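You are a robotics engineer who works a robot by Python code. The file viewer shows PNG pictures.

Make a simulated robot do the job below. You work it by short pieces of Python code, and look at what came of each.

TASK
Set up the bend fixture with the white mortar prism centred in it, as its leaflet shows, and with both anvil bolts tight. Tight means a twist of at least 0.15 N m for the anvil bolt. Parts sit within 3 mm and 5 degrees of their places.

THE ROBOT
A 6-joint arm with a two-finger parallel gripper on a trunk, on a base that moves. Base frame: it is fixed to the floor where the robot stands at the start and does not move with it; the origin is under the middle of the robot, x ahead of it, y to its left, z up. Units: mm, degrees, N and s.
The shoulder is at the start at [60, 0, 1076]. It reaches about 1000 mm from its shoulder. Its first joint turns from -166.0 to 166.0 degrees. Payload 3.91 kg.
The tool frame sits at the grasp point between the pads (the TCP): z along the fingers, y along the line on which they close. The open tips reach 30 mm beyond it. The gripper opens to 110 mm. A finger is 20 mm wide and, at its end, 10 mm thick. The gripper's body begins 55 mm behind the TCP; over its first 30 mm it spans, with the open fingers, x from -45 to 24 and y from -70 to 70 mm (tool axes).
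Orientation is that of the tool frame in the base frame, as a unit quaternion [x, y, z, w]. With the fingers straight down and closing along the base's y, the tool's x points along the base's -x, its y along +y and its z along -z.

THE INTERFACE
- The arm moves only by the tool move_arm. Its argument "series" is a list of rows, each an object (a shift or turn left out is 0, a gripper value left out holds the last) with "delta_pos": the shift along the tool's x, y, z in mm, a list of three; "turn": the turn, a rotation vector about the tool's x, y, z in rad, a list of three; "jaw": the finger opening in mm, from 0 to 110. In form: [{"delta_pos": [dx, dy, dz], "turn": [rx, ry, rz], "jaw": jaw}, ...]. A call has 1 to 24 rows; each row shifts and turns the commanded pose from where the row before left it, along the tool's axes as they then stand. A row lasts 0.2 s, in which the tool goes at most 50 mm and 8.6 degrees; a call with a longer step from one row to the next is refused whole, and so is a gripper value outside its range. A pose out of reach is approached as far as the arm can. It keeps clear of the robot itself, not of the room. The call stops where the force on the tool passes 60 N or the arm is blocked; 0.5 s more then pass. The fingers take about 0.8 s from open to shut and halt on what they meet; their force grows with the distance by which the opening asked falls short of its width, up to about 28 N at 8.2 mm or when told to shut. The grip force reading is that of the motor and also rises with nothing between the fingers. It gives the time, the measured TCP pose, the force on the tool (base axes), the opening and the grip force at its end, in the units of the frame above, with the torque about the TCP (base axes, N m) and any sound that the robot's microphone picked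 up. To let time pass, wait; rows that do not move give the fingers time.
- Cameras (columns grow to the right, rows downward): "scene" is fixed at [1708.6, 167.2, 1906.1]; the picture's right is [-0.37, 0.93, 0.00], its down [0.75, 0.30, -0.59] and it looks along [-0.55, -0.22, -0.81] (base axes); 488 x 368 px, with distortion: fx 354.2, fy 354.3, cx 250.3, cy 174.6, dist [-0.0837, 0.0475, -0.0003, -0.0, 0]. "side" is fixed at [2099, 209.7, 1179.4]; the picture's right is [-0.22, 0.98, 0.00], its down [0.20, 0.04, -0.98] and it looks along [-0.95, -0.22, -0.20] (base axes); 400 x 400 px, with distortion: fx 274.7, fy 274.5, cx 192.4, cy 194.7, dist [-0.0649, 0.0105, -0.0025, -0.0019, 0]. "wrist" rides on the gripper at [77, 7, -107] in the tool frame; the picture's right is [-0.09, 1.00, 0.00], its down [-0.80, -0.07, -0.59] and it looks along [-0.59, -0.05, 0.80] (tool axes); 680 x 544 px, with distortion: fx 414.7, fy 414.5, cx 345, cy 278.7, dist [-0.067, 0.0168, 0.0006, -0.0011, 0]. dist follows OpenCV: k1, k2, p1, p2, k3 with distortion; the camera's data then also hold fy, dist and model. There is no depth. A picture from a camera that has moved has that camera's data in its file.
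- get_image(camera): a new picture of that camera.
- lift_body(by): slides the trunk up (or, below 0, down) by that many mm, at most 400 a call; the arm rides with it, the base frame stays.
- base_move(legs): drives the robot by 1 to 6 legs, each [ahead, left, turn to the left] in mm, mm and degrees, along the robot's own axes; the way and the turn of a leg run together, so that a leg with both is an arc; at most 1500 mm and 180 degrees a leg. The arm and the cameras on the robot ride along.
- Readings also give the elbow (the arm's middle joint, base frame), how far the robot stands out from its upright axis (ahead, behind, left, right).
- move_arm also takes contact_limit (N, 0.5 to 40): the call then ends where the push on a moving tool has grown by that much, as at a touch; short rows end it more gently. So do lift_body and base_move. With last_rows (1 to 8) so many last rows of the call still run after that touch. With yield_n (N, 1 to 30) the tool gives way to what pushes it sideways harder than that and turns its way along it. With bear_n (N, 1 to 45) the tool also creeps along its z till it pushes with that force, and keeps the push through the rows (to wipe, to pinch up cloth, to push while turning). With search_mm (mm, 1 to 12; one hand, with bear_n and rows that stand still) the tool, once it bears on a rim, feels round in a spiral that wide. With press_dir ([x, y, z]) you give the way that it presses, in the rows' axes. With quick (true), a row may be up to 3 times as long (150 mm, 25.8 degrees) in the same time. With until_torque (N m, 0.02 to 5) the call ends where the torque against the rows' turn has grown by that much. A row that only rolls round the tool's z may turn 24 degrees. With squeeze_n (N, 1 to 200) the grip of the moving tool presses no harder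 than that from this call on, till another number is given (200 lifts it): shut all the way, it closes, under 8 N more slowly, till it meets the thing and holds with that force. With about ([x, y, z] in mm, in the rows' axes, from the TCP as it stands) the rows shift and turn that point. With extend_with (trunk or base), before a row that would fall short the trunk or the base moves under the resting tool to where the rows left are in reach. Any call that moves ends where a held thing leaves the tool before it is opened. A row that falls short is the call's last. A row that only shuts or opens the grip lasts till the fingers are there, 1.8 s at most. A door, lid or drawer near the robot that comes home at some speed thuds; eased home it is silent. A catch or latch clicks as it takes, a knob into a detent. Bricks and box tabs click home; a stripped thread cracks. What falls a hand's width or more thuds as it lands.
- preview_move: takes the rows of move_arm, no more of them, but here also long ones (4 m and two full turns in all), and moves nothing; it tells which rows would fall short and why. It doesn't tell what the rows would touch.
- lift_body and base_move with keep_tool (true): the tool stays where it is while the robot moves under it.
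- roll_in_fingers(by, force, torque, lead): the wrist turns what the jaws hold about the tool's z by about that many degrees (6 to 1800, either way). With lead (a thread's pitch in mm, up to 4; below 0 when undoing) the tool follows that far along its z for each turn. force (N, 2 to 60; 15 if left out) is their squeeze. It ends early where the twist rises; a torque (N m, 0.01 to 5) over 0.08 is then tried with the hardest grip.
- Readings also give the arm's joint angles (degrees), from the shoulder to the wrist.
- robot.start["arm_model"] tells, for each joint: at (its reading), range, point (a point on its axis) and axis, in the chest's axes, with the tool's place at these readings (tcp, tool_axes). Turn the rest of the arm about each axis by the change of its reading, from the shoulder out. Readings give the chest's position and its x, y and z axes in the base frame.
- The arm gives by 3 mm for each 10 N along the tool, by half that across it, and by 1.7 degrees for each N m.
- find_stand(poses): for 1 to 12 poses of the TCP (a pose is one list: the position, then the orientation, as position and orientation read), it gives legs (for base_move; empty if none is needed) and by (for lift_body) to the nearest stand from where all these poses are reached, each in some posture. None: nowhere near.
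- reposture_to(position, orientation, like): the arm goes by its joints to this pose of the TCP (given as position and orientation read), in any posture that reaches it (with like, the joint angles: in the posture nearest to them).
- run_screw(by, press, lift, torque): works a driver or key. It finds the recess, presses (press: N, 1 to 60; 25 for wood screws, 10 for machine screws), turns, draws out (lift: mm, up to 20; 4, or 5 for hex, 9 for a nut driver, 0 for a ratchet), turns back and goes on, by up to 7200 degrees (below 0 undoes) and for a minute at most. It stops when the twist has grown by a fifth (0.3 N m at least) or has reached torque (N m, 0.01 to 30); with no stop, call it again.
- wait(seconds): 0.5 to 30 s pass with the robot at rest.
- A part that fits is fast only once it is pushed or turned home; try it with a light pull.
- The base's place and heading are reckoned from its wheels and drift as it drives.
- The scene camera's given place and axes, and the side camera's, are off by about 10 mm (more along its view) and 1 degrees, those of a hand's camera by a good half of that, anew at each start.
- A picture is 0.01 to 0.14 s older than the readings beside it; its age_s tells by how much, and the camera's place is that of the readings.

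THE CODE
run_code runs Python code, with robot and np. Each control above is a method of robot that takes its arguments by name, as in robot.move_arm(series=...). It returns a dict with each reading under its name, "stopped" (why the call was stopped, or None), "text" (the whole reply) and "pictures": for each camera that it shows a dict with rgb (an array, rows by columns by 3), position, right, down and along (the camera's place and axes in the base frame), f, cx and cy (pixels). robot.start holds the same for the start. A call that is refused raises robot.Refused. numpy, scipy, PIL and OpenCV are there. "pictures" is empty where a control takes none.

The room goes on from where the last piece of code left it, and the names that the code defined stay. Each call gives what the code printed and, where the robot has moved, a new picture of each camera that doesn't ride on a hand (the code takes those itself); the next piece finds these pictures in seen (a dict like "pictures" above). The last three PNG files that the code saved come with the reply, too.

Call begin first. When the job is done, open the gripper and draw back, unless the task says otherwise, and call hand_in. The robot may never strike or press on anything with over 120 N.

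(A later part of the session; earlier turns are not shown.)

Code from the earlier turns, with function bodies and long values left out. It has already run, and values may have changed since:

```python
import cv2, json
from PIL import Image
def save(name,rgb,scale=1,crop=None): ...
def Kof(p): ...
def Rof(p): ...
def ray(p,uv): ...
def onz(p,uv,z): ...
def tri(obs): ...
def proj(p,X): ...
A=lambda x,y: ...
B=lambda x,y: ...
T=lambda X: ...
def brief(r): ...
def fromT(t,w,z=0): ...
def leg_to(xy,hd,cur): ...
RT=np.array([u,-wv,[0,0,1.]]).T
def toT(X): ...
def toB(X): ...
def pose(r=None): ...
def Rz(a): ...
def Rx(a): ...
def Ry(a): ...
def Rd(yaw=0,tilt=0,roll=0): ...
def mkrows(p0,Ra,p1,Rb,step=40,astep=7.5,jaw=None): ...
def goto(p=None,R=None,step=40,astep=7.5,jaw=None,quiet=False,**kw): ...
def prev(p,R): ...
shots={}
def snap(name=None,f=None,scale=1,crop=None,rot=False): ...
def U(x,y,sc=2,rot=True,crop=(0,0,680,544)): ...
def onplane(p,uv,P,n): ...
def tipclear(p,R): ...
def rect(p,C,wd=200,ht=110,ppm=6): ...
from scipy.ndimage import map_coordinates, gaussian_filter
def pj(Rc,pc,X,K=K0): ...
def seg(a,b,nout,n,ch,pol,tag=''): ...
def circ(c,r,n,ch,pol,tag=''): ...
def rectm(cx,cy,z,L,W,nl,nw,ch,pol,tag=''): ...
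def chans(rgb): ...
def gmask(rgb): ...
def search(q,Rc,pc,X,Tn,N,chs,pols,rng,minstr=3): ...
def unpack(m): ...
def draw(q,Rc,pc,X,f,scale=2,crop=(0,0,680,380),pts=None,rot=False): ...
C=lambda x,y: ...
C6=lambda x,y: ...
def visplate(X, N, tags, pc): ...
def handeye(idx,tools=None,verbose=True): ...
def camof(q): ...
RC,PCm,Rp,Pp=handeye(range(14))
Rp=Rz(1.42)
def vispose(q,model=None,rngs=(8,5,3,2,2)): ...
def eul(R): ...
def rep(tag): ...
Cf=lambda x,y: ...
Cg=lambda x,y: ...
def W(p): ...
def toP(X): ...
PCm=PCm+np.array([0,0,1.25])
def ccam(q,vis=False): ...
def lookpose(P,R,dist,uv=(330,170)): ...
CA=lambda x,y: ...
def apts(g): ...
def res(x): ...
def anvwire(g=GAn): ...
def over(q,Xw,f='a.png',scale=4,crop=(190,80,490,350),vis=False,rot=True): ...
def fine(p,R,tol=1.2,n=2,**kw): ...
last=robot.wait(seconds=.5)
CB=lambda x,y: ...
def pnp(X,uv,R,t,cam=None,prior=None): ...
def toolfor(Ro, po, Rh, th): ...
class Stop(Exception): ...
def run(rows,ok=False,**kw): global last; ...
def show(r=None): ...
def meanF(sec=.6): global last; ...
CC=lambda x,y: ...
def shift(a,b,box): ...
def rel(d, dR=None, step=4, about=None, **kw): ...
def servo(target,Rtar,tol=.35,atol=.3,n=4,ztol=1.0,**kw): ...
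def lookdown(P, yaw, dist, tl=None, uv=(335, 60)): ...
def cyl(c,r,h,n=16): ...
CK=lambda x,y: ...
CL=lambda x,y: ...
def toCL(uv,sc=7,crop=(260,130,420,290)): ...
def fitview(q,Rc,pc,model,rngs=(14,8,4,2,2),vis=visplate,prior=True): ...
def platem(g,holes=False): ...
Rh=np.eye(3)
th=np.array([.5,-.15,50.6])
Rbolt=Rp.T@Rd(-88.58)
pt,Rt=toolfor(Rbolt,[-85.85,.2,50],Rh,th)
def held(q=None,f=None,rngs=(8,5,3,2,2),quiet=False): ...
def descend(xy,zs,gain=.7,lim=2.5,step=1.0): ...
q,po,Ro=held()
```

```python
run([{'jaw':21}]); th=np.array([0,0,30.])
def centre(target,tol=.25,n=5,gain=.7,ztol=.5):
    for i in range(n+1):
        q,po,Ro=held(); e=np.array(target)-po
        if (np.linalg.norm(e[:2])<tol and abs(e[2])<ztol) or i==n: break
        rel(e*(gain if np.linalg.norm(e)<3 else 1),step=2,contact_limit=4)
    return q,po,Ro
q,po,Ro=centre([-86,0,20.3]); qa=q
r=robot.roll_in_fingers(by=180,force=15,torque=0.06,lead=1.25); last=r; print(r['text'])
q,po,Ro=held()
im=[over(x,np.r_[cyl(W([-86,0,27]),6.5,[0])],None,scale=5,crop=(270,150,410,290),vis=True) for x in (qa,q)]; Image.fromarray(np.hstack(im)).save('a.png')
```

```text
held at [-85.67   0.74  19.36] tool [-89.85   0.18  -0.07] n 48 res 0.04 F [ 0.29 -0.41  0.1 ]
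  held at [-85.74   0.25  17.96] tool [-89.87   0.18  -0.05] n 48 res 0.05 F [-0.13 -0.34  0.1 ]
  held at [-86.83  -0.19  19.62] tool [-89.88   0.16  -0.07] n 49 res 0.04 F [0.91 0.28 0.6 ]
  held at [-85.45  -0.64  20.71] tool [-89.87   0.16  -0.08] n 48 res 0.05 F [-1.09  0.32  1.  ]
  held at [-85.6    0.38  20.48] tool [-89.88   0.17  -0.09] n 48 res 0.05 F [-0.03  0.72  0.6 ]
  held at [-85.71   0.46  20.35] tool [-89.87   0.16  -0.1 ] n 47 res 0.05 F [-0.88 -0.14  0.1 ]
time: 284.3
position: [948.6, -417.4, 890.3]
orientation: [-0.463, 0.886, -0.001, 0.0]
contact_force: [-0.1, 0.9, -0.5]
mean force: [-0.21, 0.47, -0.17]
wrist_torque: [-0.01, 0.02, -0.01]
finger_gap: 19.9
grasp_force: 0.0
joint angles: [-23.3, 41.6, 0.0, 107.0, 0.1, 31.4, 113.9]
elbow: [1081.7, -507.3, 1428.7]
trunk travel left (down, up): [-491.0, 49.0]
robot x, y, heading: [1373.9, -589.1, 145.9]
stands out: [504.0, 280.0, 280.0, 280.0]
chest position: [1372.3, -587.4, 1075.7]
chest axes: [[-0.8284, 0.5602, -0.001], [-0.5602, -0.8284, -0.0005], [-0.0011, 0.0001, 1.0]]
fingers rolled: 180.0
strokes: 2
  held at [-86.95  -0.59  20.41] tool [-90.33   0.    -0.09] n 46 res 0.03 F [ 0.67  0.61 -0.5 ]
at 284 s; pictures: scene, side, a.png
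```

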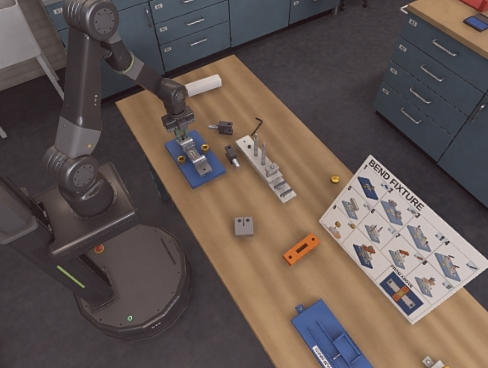

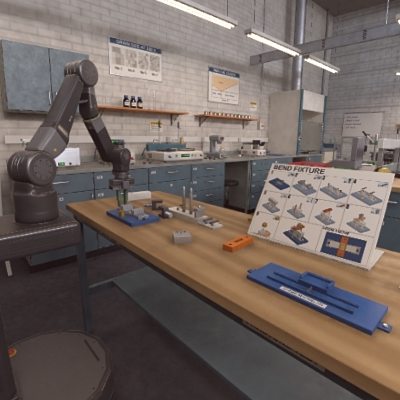

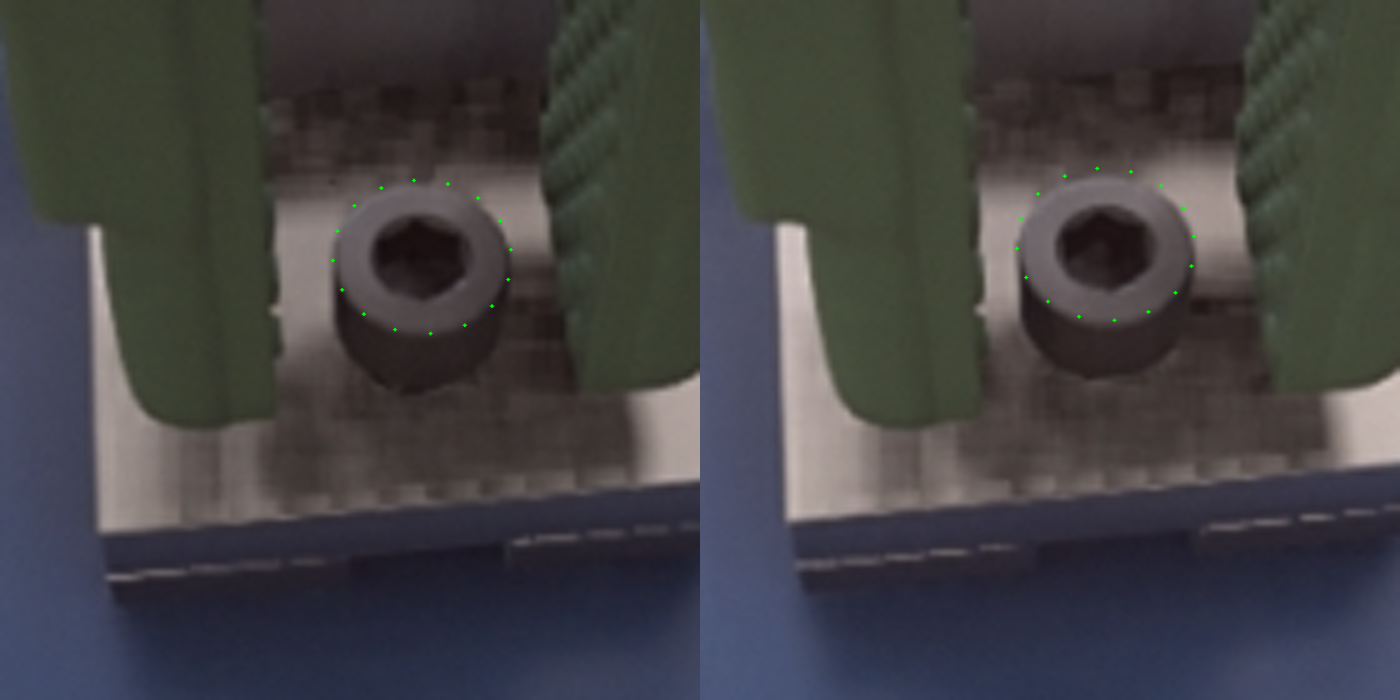

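```python
def headz(q,xy,z0):
    c=ccam(q,True); a=cv2.cvtColor(q['rgb'],cv2.COLOR_RGB2GRAY).astype(float); best=[]
    for z in np.arange(z0-3,z0+3,.1):
        def ring(r):
            uv=pj(Rof(c),c['position'],cyl(W([xy[0],xy[1],z]),r,[0],48)); return map_coordinates(a,[uv[:,1],uv[:,0]],order=1).mean()
        best.append((ring(4.2)-ring(2.6),z))
    return round(max(best)[1],2)
print(headz(qa,(-86,0),27),headz(q,(-86,0),27))
r=robot.roll_in_fingers(by=900,force=15,torque=0.06,lead=1.25); last=r; show()
q,po,Ro=held(); print(headz(q,(-86,0),24))
over(q,np.r_[cyl(W([-86,0,22]),6.5,[0])],'a.png',scale=5,crop=(230,120,450,310),vis=True);
```

```text
26.7 26.2
t 338.8 P [ 442.66 -488.17  888.9 ] ytr [-88.57   0.2   -0.36] F [-1.09  0.32  0.  ] Tq [ 0.01 -0.03  0.04] gap 19.8 grip 0.1 J7 113.7
   >> ['mean force: [-0.26, -0.13, -0.4]', 'fingers rolled: 900.0', 'strokes: 6']
  held at [-87.05  -0.5   18.68] tool [-90.01   0.18  -0.36] n 48 res 0.04 F [-1.09  0.32  0.  ]
22.8
at 339 s; pictures: scene, side, a.png
```

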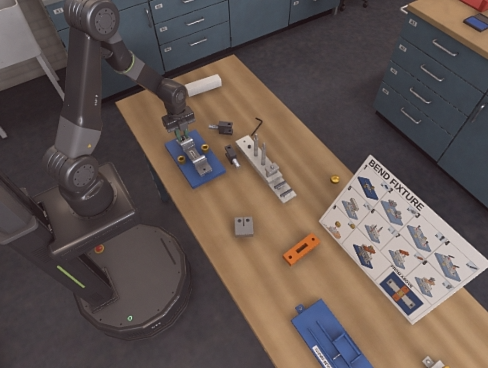

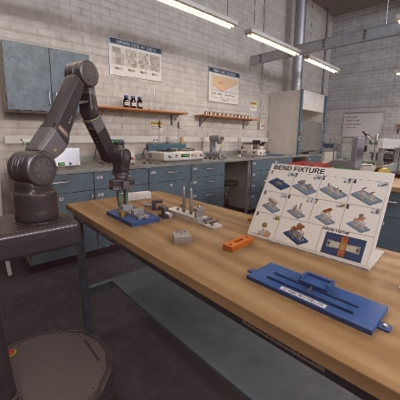

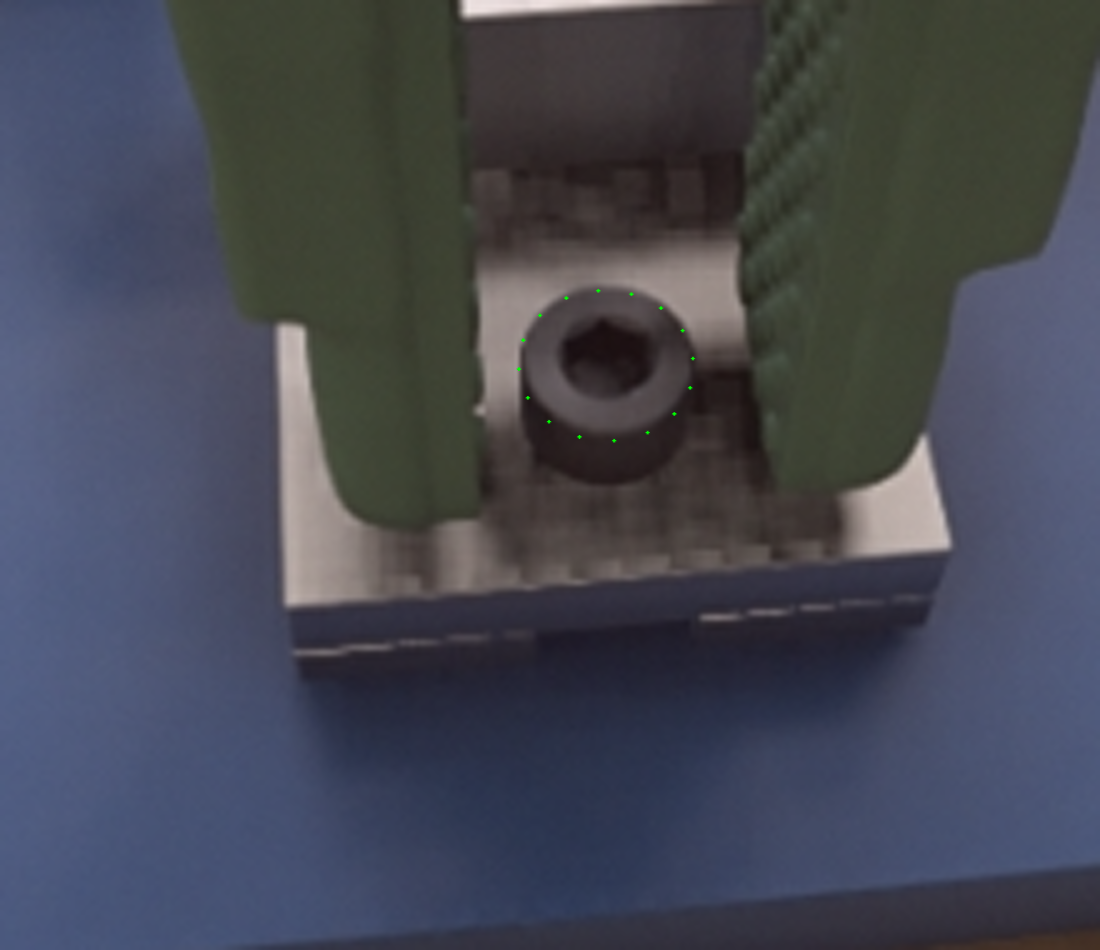

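```python
q,po,Ro=centre([-86,0,16.2],tol=.4,n=3)
r=robot.roll_in_fingers(by=600,force=15,torque=0.25,lead=1.25); last=r; print(r['text'])
q,po,Ro=held(); print(headz(q,(-86,0),23))
over(q,np.r_[cyl(W([-86,0,22]),6.5,[0])],'a.png',scale=5,crop=(230,120,450,310),vis=True);
```

```text
held at [-87.06  -0.48  18.67] tool [-90.02   0.16  -0.37] n 48 res 0.04 F [-1.09  0.32  0.  ]
  held at [-86.54  -0.07  16.75] tool [-90.01   0.19  -0.35] n 47 res 0.04 F [-0.57 -0.41 -0.7 ]
  held at [-85.95   0.43  15.68] tool [-90.01   0.21  -0.37] n 47 res 0.03 F [-0.01 -0.5  -0.8 ]
  held at [-85.88   0.6   15.58] tool [-90.01   0.2   -0.37] n 47 res 0.04 F [ 0.29 -0.41 -0.5 ]
time: 389.6
position: [949.7, -416.4, 886.4]
orientation: [0.999, -0.043, 0.005, 0.002]
contact_force: [0.5, 0.0, 0.3]
mean force: [0.5, -0.36, -0.32]
wrist_torque: [-0.01, 0.0, -0.03]
finger_gap: 20.8
grasp_force: 0.0
joint angles: [-23.2, 42.4, 0.0, 106.7, 0.2, 31.5, -6.2]
elbow: [1073.5, -505.8, 1427.4]
trunk travel left (down, up): [-491.0, 49.0]
robot x, y, heading: [1373.9, -589.1, 145.9]
stands out: [497.0, 280.0, 280.0, 280.0]
chest position: [1372.2, -587.4, 1075.7]
chest axes: [[-0.8284, 0.5602, -0.001], [-0.5602, -0.8284, -0.0006], [-0.0011, 0.0001, 1.0]]
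fingers rolled: 580.0
strokes: 6
stopped: it turns too hard, or the strokes slip, at about 0.12 N m
  held at [-85.72  -1.02  15.43] tool [29.61 -0.63  0.2 ] n 69 res 0.05 F [ 0.29 -0.41  0.3 ]
21.6
at 390 s; pictures: scene, side, a.png
```

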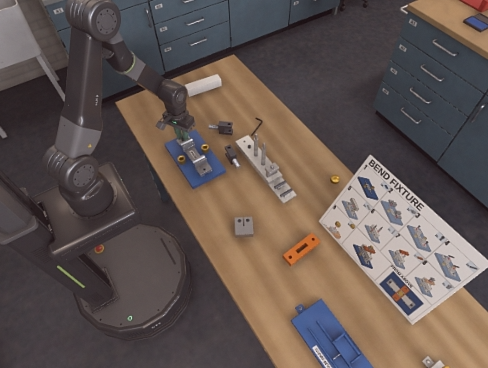

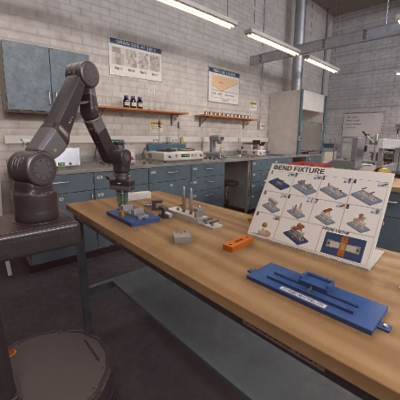

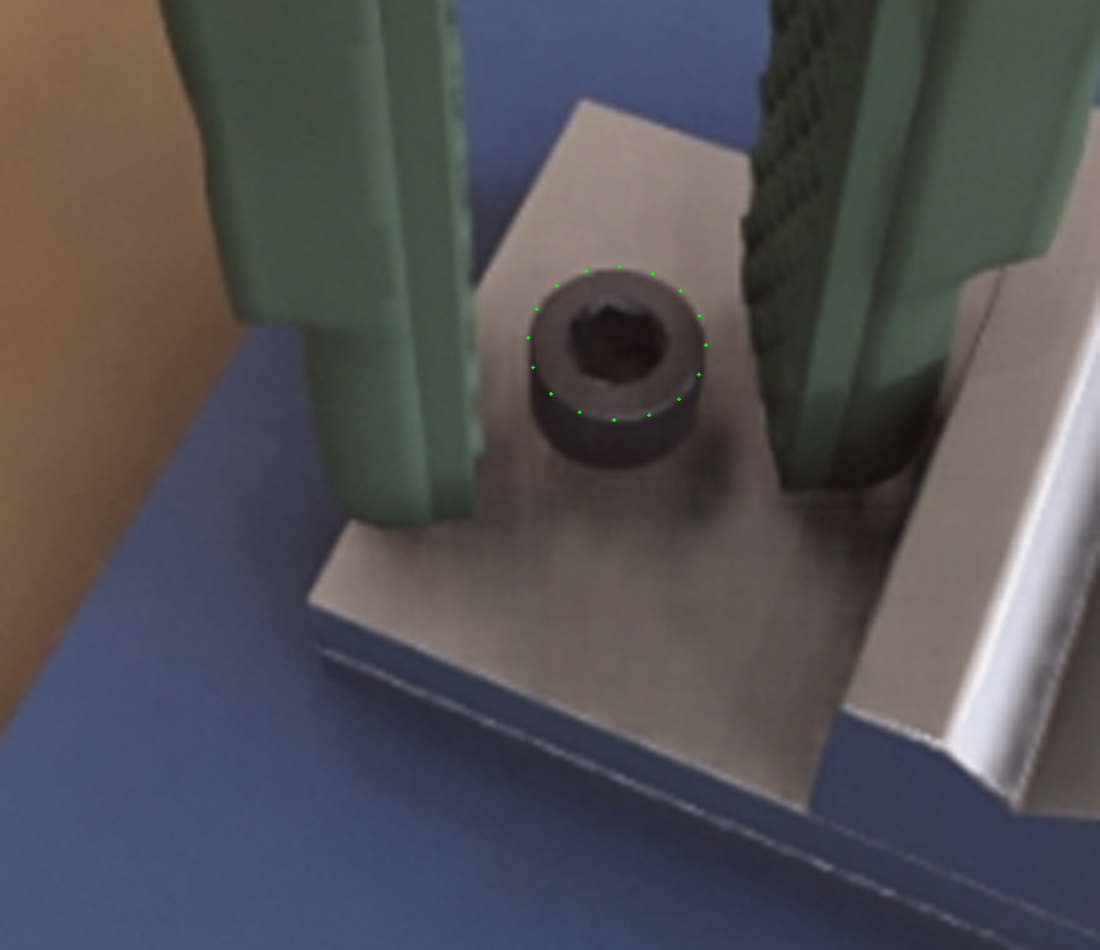

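```python
q,po,Ro=centre([-86,0,15.3],tol=.4,n=2)
run([{'jaw':0}]); run([{},{}]); show()
def tq(n=6):
    global last
    v=[]
    for i in range(n):
        last=robot.wait(seconds=.5); v.append(last['wrist_torque'][2])
    return round(float(np.mean(v)),3),v
print('zero',tq())
for i in range(5):
    run([{'turn':[0,0,np.radians(2)]}]*3); print(i,last['wrist_torque'][2],tq(4),last['finger_gap'],last['grasp_force'])
q=snap(None,'a.png',6,(250,130,430,290),rot=True)
```

```text
held at [-85.72  -1.02  15.43] tool [29.61 -0.64  0.2 ] n 69 res 0.05 F [ 0.29 -0.41  0.3 ]
  held at [-85.66   0.79  15.83] tool [29.59 -0.61  0.23] n 67 res 0.05 F [1.07 0.4  0.2 ]
  held at [-85.89   0.25  15.15] tool [29.61 -0.63  0.2 ] n 68 res 0.05 F [-0.21  0.46  0.3 ]
t 392.0 P [ 441.99 -488.78  886.5 ] ytr [31.07 -0.69  0.09] F [-0.24 -0.18  0.3 ] Tq [-0.01 -0.04 -0.02] gap 11.5 grip 28.0 J7 -6.1
   >> ['mean force: [0.09, 0.05, 0.43]']
zero (-0.01, [-0.01, -0.03, 0.0, -0.02, 0.02, -0.02])
0 0.11 (0.007, [0.0, -0.01, 0.01, 0.03]) 11.9 27.8
1 0.1 (0.057, [0.08, 0.09, 0.02, 0.04]) 12.0 28.0
2 0.13 (0.048, [0.07, 0.08, 0.0, 0.04]) 12.1 27.8
3 0.11 (0.03, [-0.02, 0.01, 0.06, 0.07]) 12.1 28.1
4 0.06 (0.045, [0.06, 0.06, 0.04, 0.02]) 12.2 28.1
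at 410 s; pictures: scene, side, a.png
```

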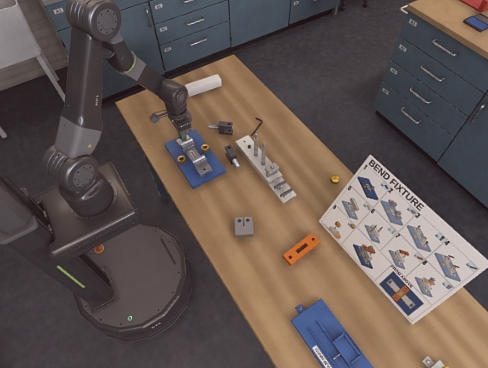

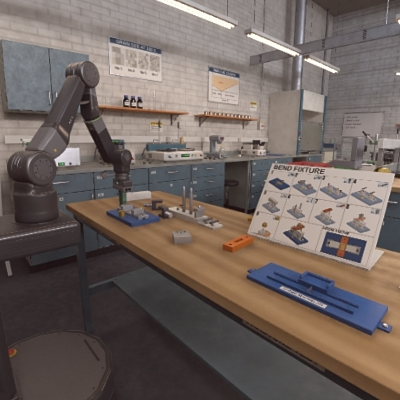

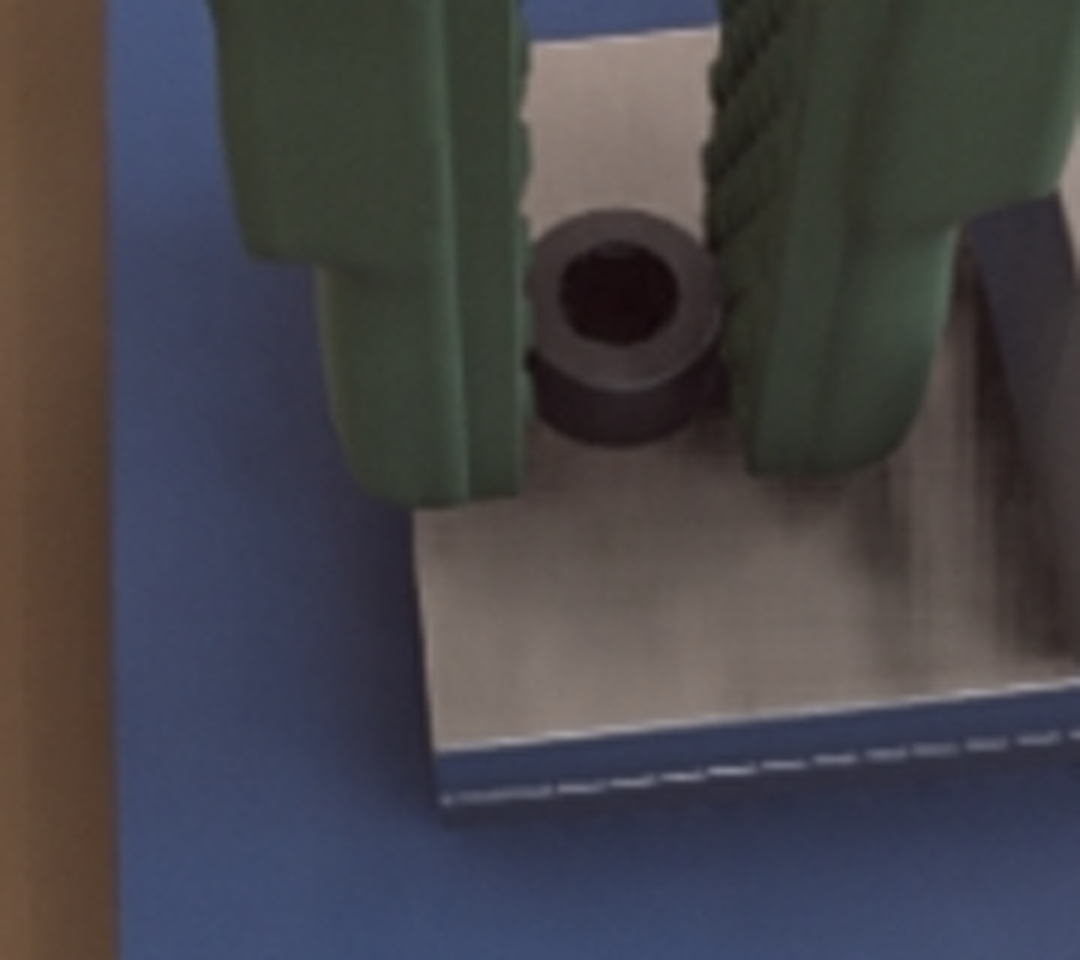

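```python
run([{'jaw':21}]); rel([0,0,70],step=8)
RB2=Rd(-88.6,12); b2=np.array([602.7,-285.0,844.4])
tipto=lambda X,R: np.array(X)-R@[0,0,30.]
goto([540,-330,1000],RB2,jaw=30); goto(tipto(b2+[0,0,130],RB2),RB2,step=20); goto(tipto(b2+[0,0,24],RB2),RB2,step=8,contact_limit=3)
q=snap('K0'); over(q,cyl(b2+[0,0,8],6.5,[0,-8]),scale=6,crop=(240,110,440,290));
```

```text
t 415.8 P [ 539.97 -330.61 1000.2 ] ytr [-88.95  12.33  -0.22] F [-0.02 -0.14  0.6 ] Tq [-0.01  0.01 -0.01] gap 30.2 grip 0.1 J7 108.5
t 417.0 P [ 599.37 -283.56 1003.9 ] ytr [-88.61  11.81   0.01] F [0.21 0.4  0.3 ] Tq [0.01 0.01 0.  ] gap 30.2 grip 0.0 J7 100.4
t 421.6 P [ 593.6  -284.29  898.7 ] ytr [-88.88  11.97   0.09] F [ 0.02  0.14 -0.7 ] Tq [-0.02 -0.02  0.01] gap 30.2 grip 0.0 J7 104.6
at 422 s; pictures: scene, side, a.png
```

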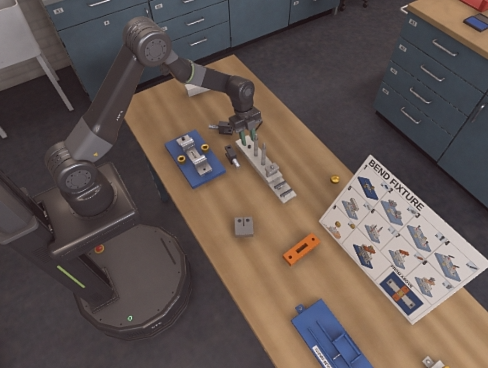

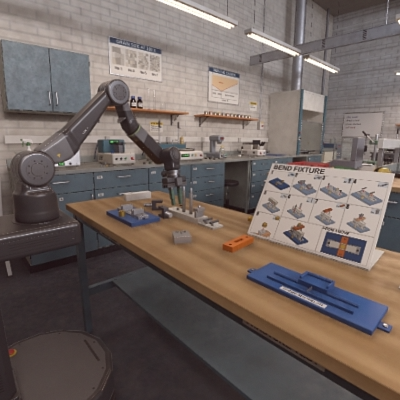

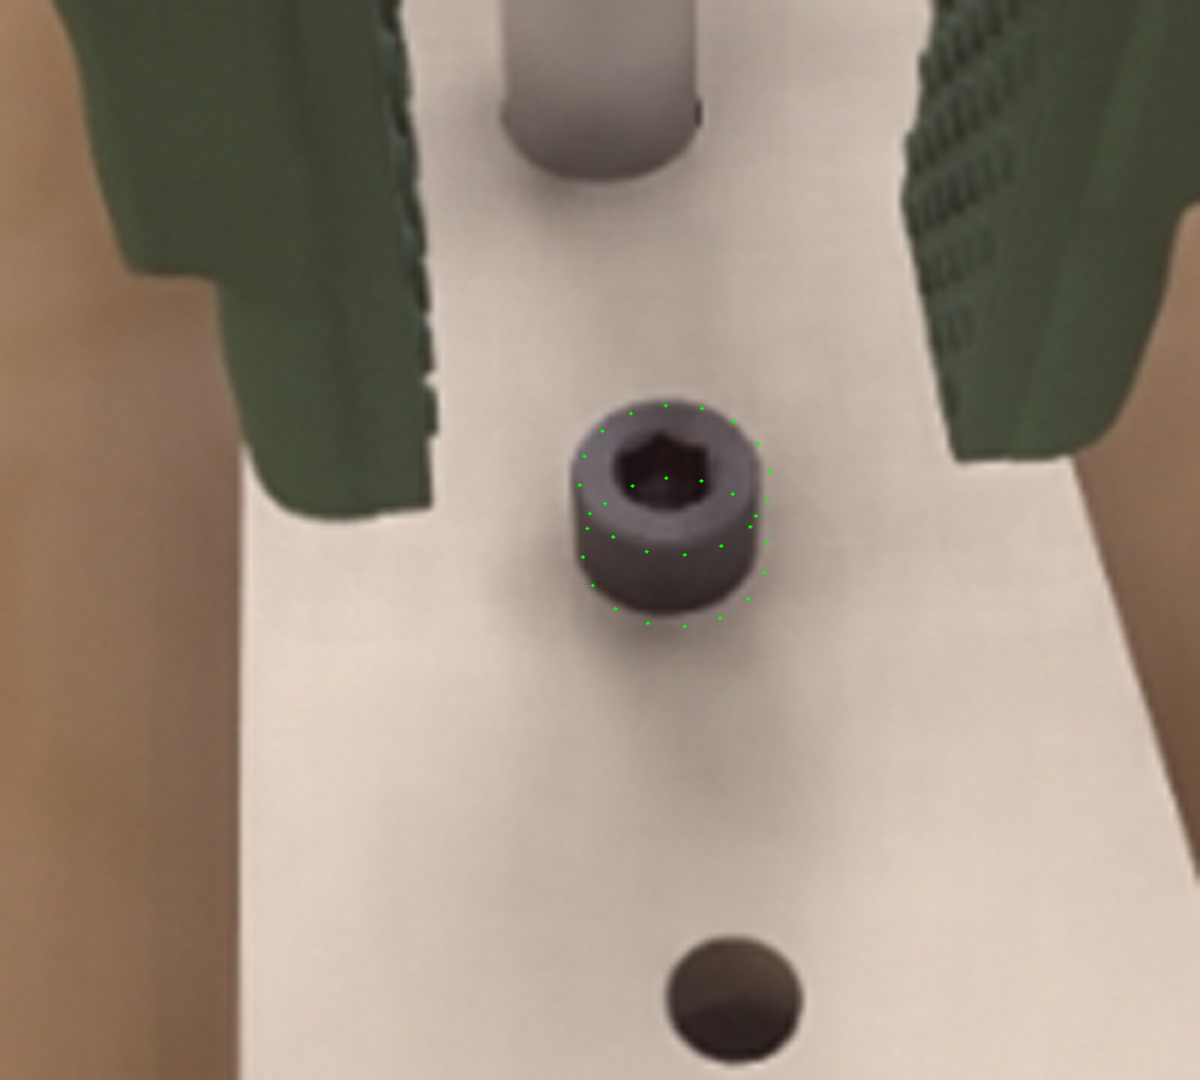

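```python
c=ccam(q); X=onz(c,CK(665,470),852.4); tp=c['position']-q['tool'][1]@PCm; tip=tp+q['tool'][1]@[0,0,30]; print(X,tip)
d=X-tip+[-.7,0,0]; d[2]=-14
goto(pose()[0]+d,RB2,step=4,contact_limit=3)
r=rel([0,0,-12],step=1.2,contact_limit=2,ok=True); show(); print(meanF())
q=snap('K1'); tR=q['tool'][1]; up=tR.T@[0,0,1.]; print(up)
def cylax(c,ax,r,h,n=16):
    ax=np.array(ax,float)/np.linalg.norm(ax); a=np.cross(ax,[0,1,0.] if abs(ax[1])<.9 else [1,0,0.]); a/=np.linalg.norm(a); b=np.cross(ax,a)
    return np.array([np.array(c)+ax*z+r*(np.cos(t)*a+np.sin(t)*b) for z in h for t in np.arange(n)*2*np.pi/n])
hb0=np.array([0,0,30.])-up*2.1
draw(q,RC,PCm,cylax(hb0,up,6.5,[0,8]),'a.png',7,(260,130,420,290),rot=True);
```

```text
[ 603.42 -284.42  852.4 ] [ 599.55 -284.76  868.24]
t 422.9 P [ 598.32 -284.33  883.5 ] ytr [-88.3   12.18   0.44] F [ 0.33 -1.49 -0.3 ] Tq [-0.01  0.    0.02] gap 30.2 grip 0.1 J7 104.7
t 425.3 P [ 597.17 -284.79  875.4 ] ytr [-88.3   12.07   0.49] F [ 0.79  0.45 -0.2 ] Tq [0.01 0.01 0.01] gap 30.2 grip 0.2 J7 105.1
   >> ["stopped in row 10: the force on the tool changed by as much as was asked; the commanded pose now lies on the row's line, as far along as the tool got"]
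[-0.09 -0.09  0.02]
[-0.21  0.01 -0.98]
at 426 s; pictures: scene, side, a.png
```

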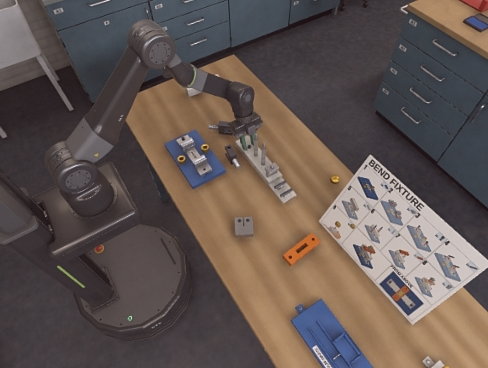

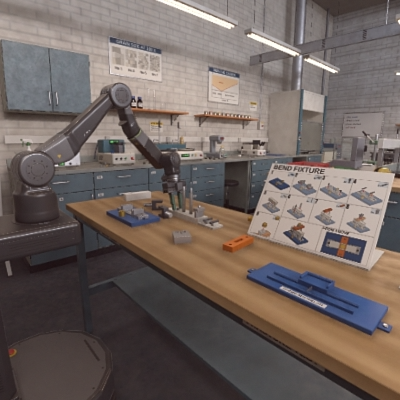

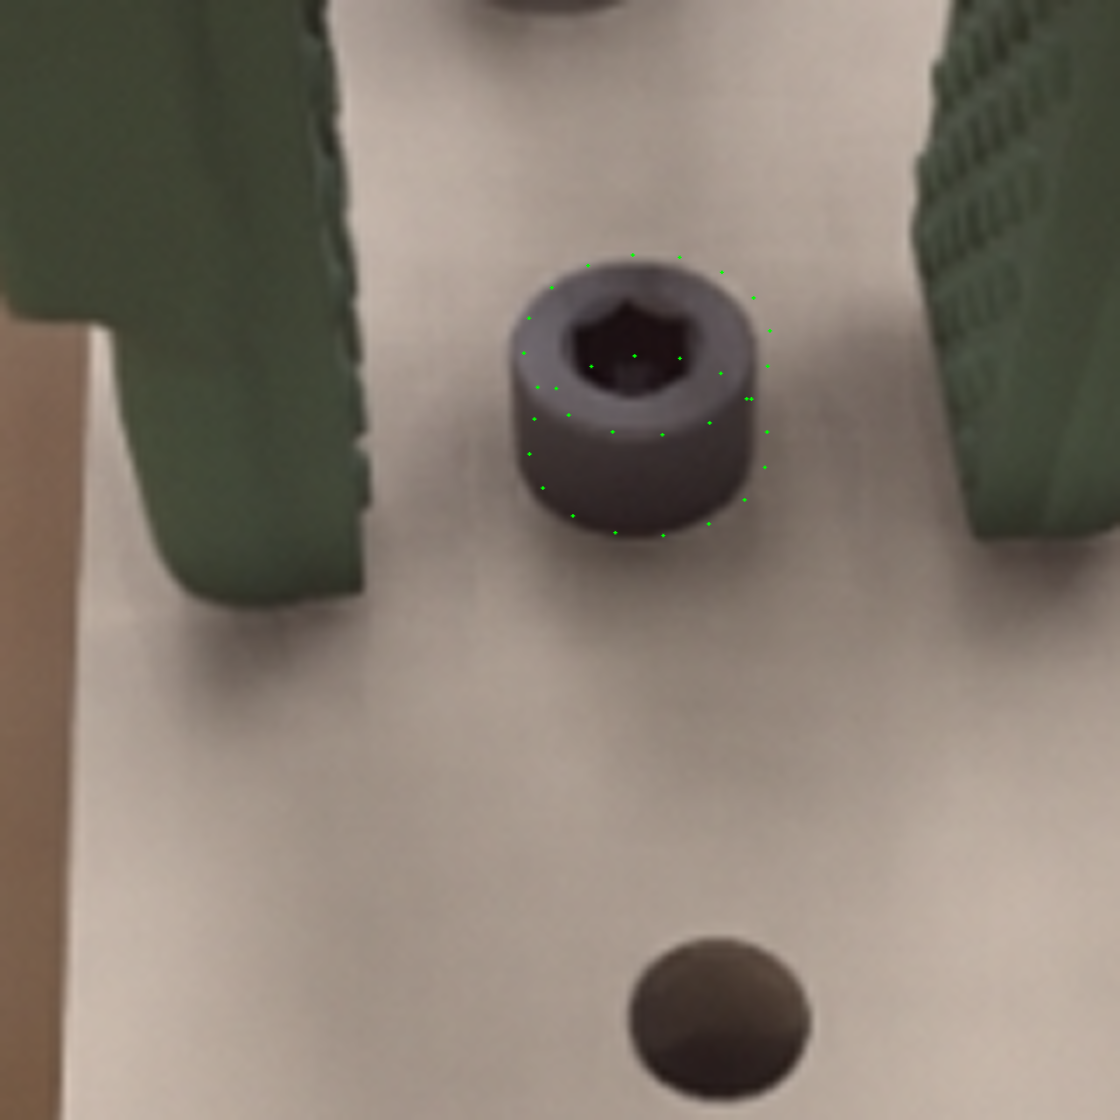

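```python
run([{'delta_pos':[0,.6,-.3]}]); run([{'jaw':0}]); run([{},{}]); show()
rel([0,0,8],step=2,contact_limit=8); print(meanF())
rel([0,0,24],step=3,contact_limit=8); print(meanF()); show()
q=snap('K2'); hb0=np.array([0,0,30.])-up*2.3
draw(q,RC,PCm,np.r_[cylax(hb0,up,6.5,[0,8]),cylax(hb0,up,3.9,[-18])],'a.png',7,(260,130,420,290),rot=True);
```

```text
t 427.8 P [ 598.33 -284.69  876.8 ] ytr [-88.29  12.12   0.33] F [-0.31 -0.59  0.6 ] Tq [-0.02  0.04  0.04] gap 11.6 grip 28.1 J7 105.1
   >> ['mean force: [0.23, 0.1, 0.47]']
[-0.06 -0.27 -0.11]
[-0.01  0.15  0.08]
t 432.2 P [ 597.12 -284.21  907.9 ] ytr [-88.29  12.12   0.33] F [ 0.22  0.04 -0.8 ] Tq [0. 0. 0.] gap 11.6 grip 28.3 J7 103.9
   >> ['mean force: [-0.13, 0.08, 0.08]']
at 432 s; pictures: scene, side, a.png
```

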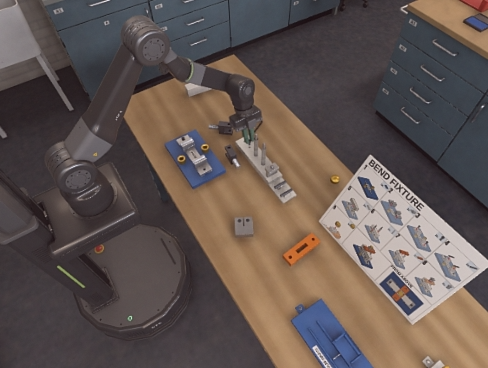

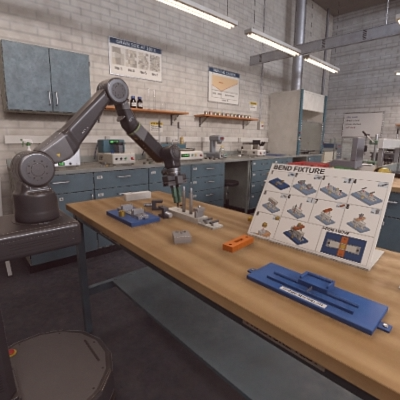

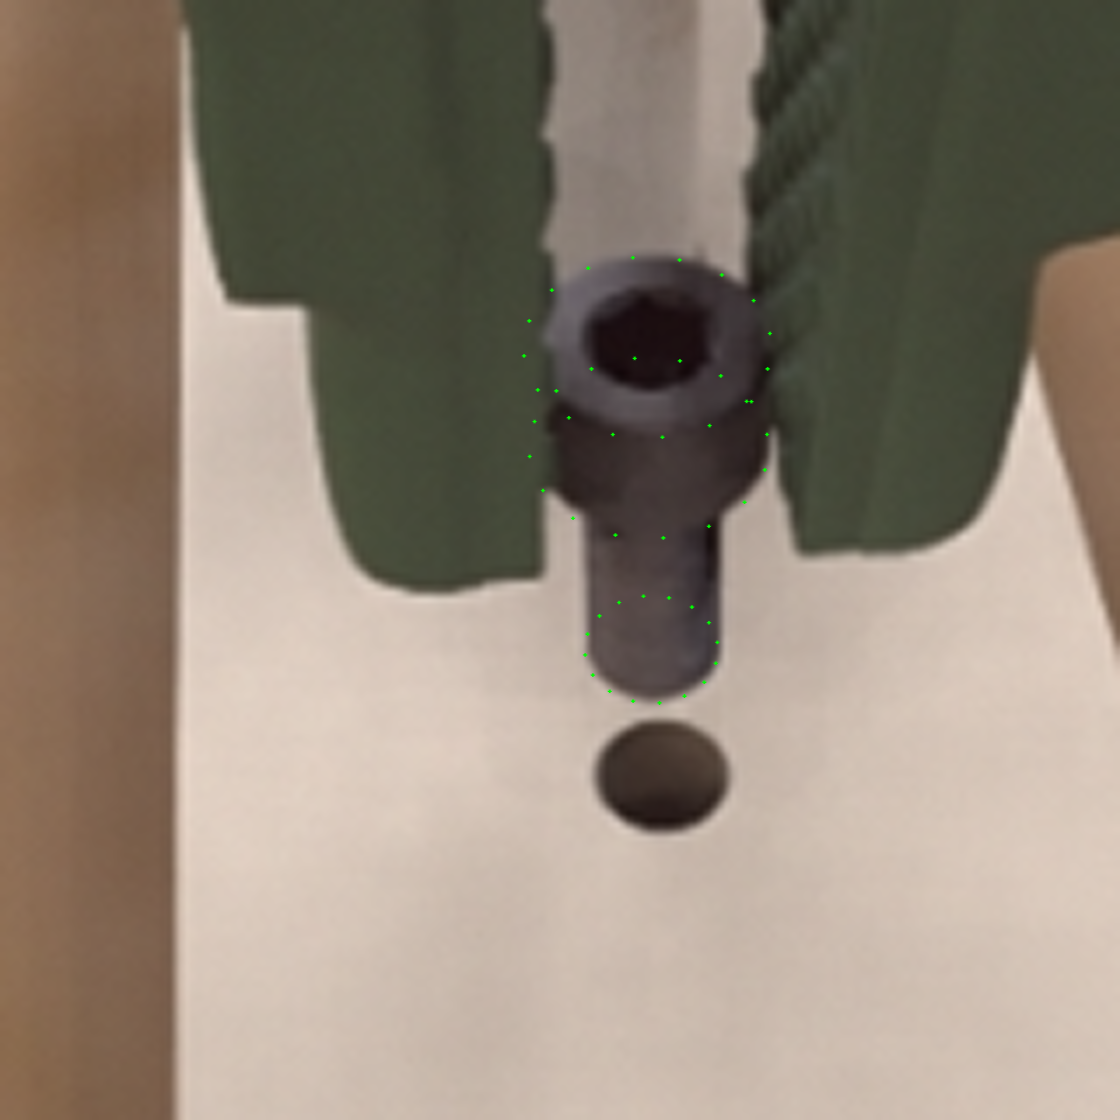

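```python
up[1]=0; up/=np.linalg.norm(up)
th=hb0-up*20+[-.25,-.15,0]; th[1]=-.1; Rh=np.eye(3)
Rbolt=Rp.T@Rd(-88.58,12)
pt,Rt=toolfor(Rbolt,[85.85,.1,50],Rh,th); print(pt)
goto([585,-300,pt[2]+5],Rt,step=12,quiet=True); goto(pt,Rt,step=18); held()
rel([0,0,-26],step=5,contact_limit=3)
q,po,Ro=centre([85.85,.1,18],tol=.35,n=3,ztol=1)
over(q,np.r_[cyl(W([85.75,.2,14]),4.5,[0]),cyl(W(po),3.9,[2])],scale=7,crop=(260,130,420,290),vis=True);
```

```text
[ 608.21 -484.15  942.45]
t 436.1 P [ 606.9  -484.86  944.5 ] ytr [-88.74  11.8   -0.23] F [0.24 0.18 0.3 ] Tq [-0.02 -0.01  0.04] gap 11.6 grip 27.7 J7 111.7
  held at [84.54 -2.16 52.92] tool [-90.19  11.83  -0.2 ] n 42 res 0.10 F [0.24 0.18 0.3 ]
  held at [84.87 -2.04 26.57] tool [-90.14  11.86  -0.38] n 46 res 0.06 F [-0.41  0.57 -1.1 ]
  held at [85.9   0.31 17.39] tool [-90.21  11.86  -0.3 ] n 50 res 0.13 F [ 0.27 -0.54 -0.9 ]
at 439 s; pictures: scene, side, a.png
```

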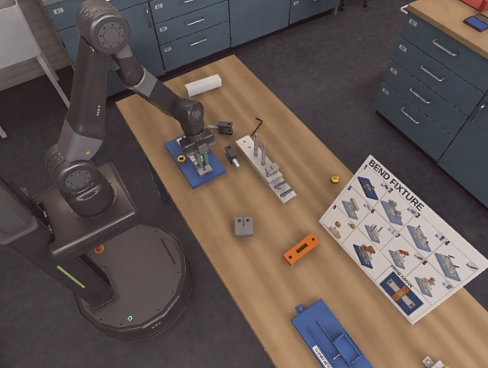

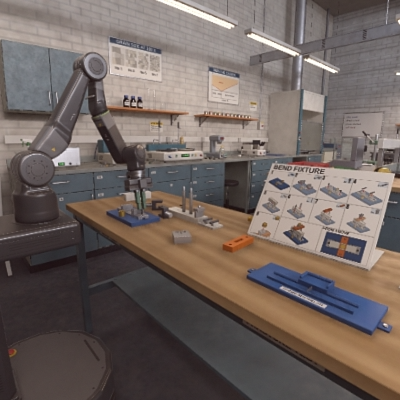

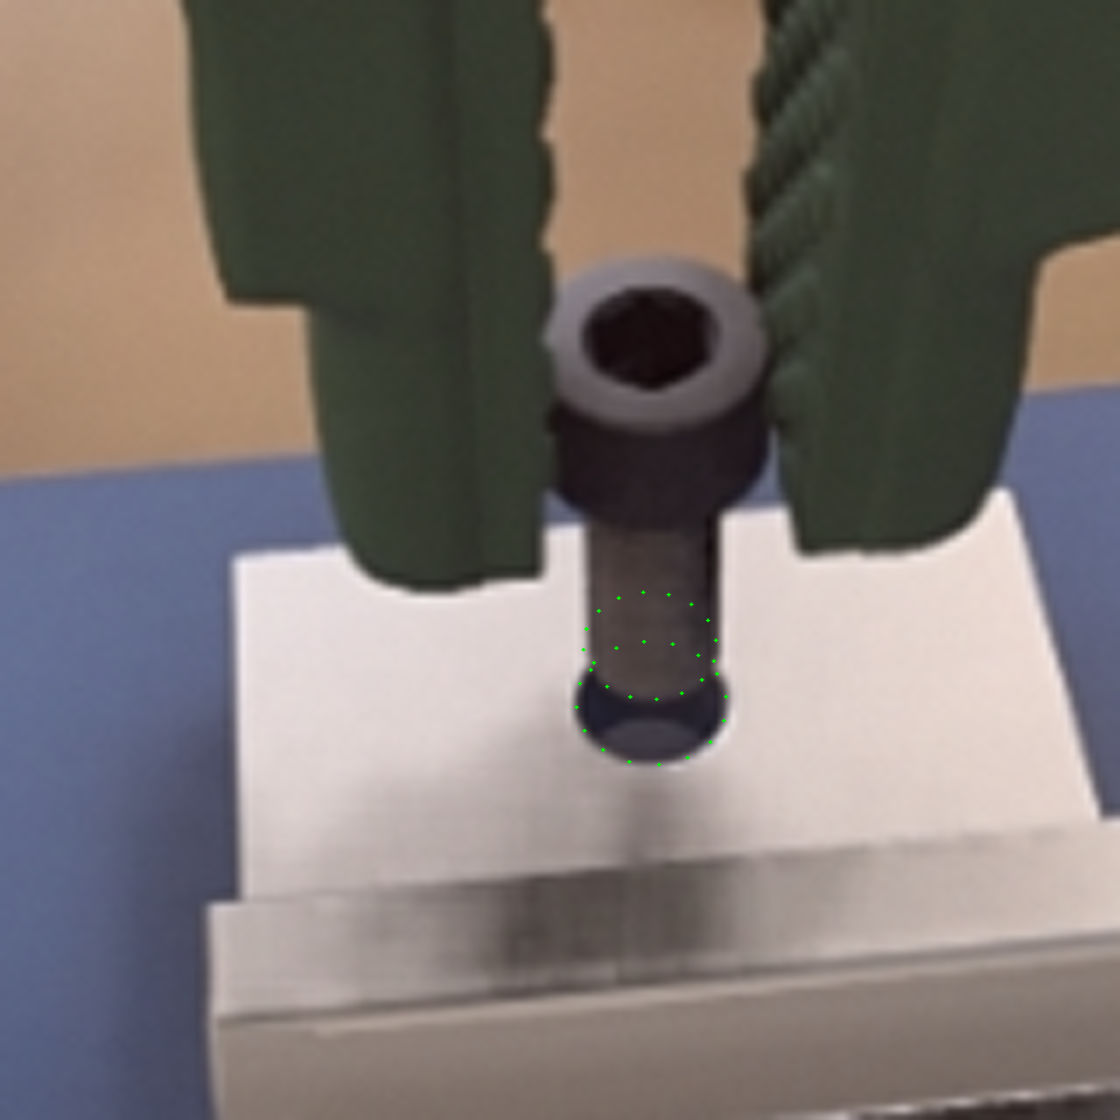

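```python
q,po,Ro=descend([85.9,.2],[15.5,13.5,10,6,2.5,0,-2])
over(q,np.r_[cyl(W([86,0,po[2]+28]),6.5,[0])],scale=7,crop=(260,130,420,290),vis=True);
```

```text
held at [85.91  0.3  17.38] tool [-90.22  11.85  -0.3 ] n 50 res 0.13 F [ 0.27 -0.54 -0.9 ]
  held at [85.99 -0.17 15.76] tool [-90.17  11.87  -0.36] n 49 res 0.06 F [ 0.14 -0.02 -0.7 ]
  held at [85.73  0.76 14.26] tool [-90.16  11.83  -0.32] n 50 res 0.13 F [ 0.54 -0.23  0.7 ]
  held at [84.76  0.39 10.25] tool [-90.14  11.83  -0.33] n 48 res 0.12 F [-0.18 -0.26 -0.1 ]
  held at [86.   -0.16  5.6 ] tool [-90.15  11.89  -0.34] n 50 res 0.07 F [ 0.12  1.2  -0.5 ]
  held at [85.93  0.48  1.82] tool [-90.14  11.88  -0.37] n 49 res 0.09 F [-0.35 -0.37 -0.7 ]
  held at [85.97  0.35  0.2 ] tool [-90.18  11.82  -0.26] n 50 res 0.11 F [-1.05 -0.76 -0.4 ]
touch: stopped in row 3: the force on the tool changed by as much a
F [-0.41 -1.64 -0.43]
  held at [85.86 -0.23 -1.23] tool [-90.22  11.84  -0.44] n 52 res 0.12 F [-0.89 -2.   -1.5 ]
at 447 s; pictures: scene, side, a.png
```

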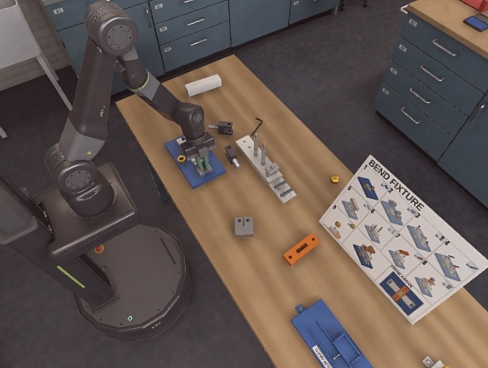

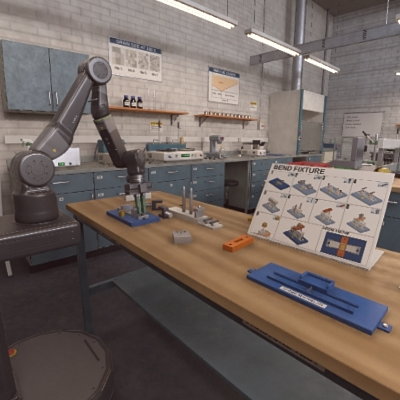

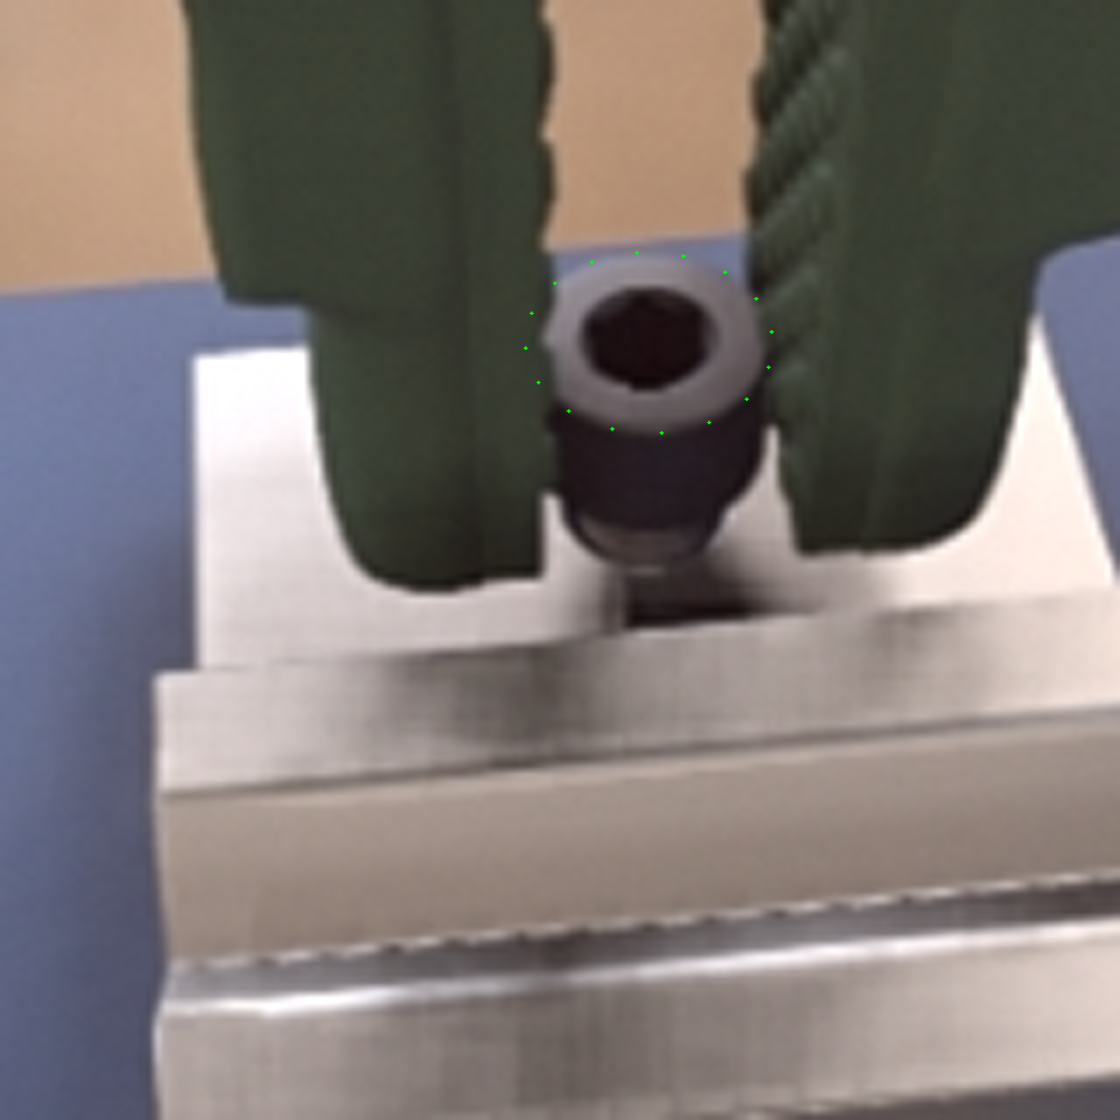

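```python
rel([0,-.3,-1.2],step=.6); print(meanF())
run([{'jaw':21}]); th=np.array([0,0,30.]); rel([0,0,4],step=2)
p0,Ra=pose(); Rv=Rd(-88.58); goto(p0+Ra@th-Rv@th,Rv,astep=3,step=3,contact_limit=4)
q,po,Ro=centre([86,0,19.8],tol=.4,n=4); print(headz(q,(86,0),27))
r=robot.roll_in_fingers(by=1080,force=15,torque=0.06,lead=1.25); last=r; show()
q,po,Ro=held(); print(headz(q,(86,0),24))
over(q,np.r_[cyl(W([86,0,22]),6.5,[0])],'a.png',scale=5,crop=(230,120,450,310),vis=True);
```

```text
[ 0.15 -2.62  1.7 ]
t 451.3 P [ 614.88 -483.78  894.4 ] ytr [-88.57  -0.36   0.06] F [ 0.33  0.73 -0.5 ] Tq [ 0.    0.   -0.03] gap 20.5 grip 0.1 J7 87.9
  held at [86.35  0.16 23.82] tool [-90.02  -0.26  -0.04] n 49 res 0.10 F [ 0.33  0.73 -0.5 ]
  held at [85.69 -0.31 20.23] tool [-90.07  -0.31  -0.13] n 49 res 0.08 F [ 0.07 -0.44  0.5 ]
  held at [85.77  0.52 19.61] tool [-90.06  -0.32  -0.11] n 49 res 0.09 F [ 0.48 -0.15 -0.1 ]
  held at [86.17  0.01 19.99] tool [-90.05  -0.32  -0.11] n 48 res 0.10 F [ 0.34 -0.13  1.  ]
26.9
t 518.1 P [ 615.58 -483.89  887.1 ] ytr [-89.09   0.01   0.51] F [ 0.23 -0.32 -0.1 ] Tq [0.02 0.03 0.03] gap 19.8 grip 0.1 J7 89.2
   >> ['mean force: [0.47, 0.3, -0.63]', 'fingers rolled: 1080.0', 'strokes: 7']
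  held at [86.24 -0.18 16.55] tool [-90.61  -0.02   0.38] n 50 res 0.10 F [ 0.23 -0.32 -0.1 ]
23.2
at 518 s; pictures: scene, side, a.png
```

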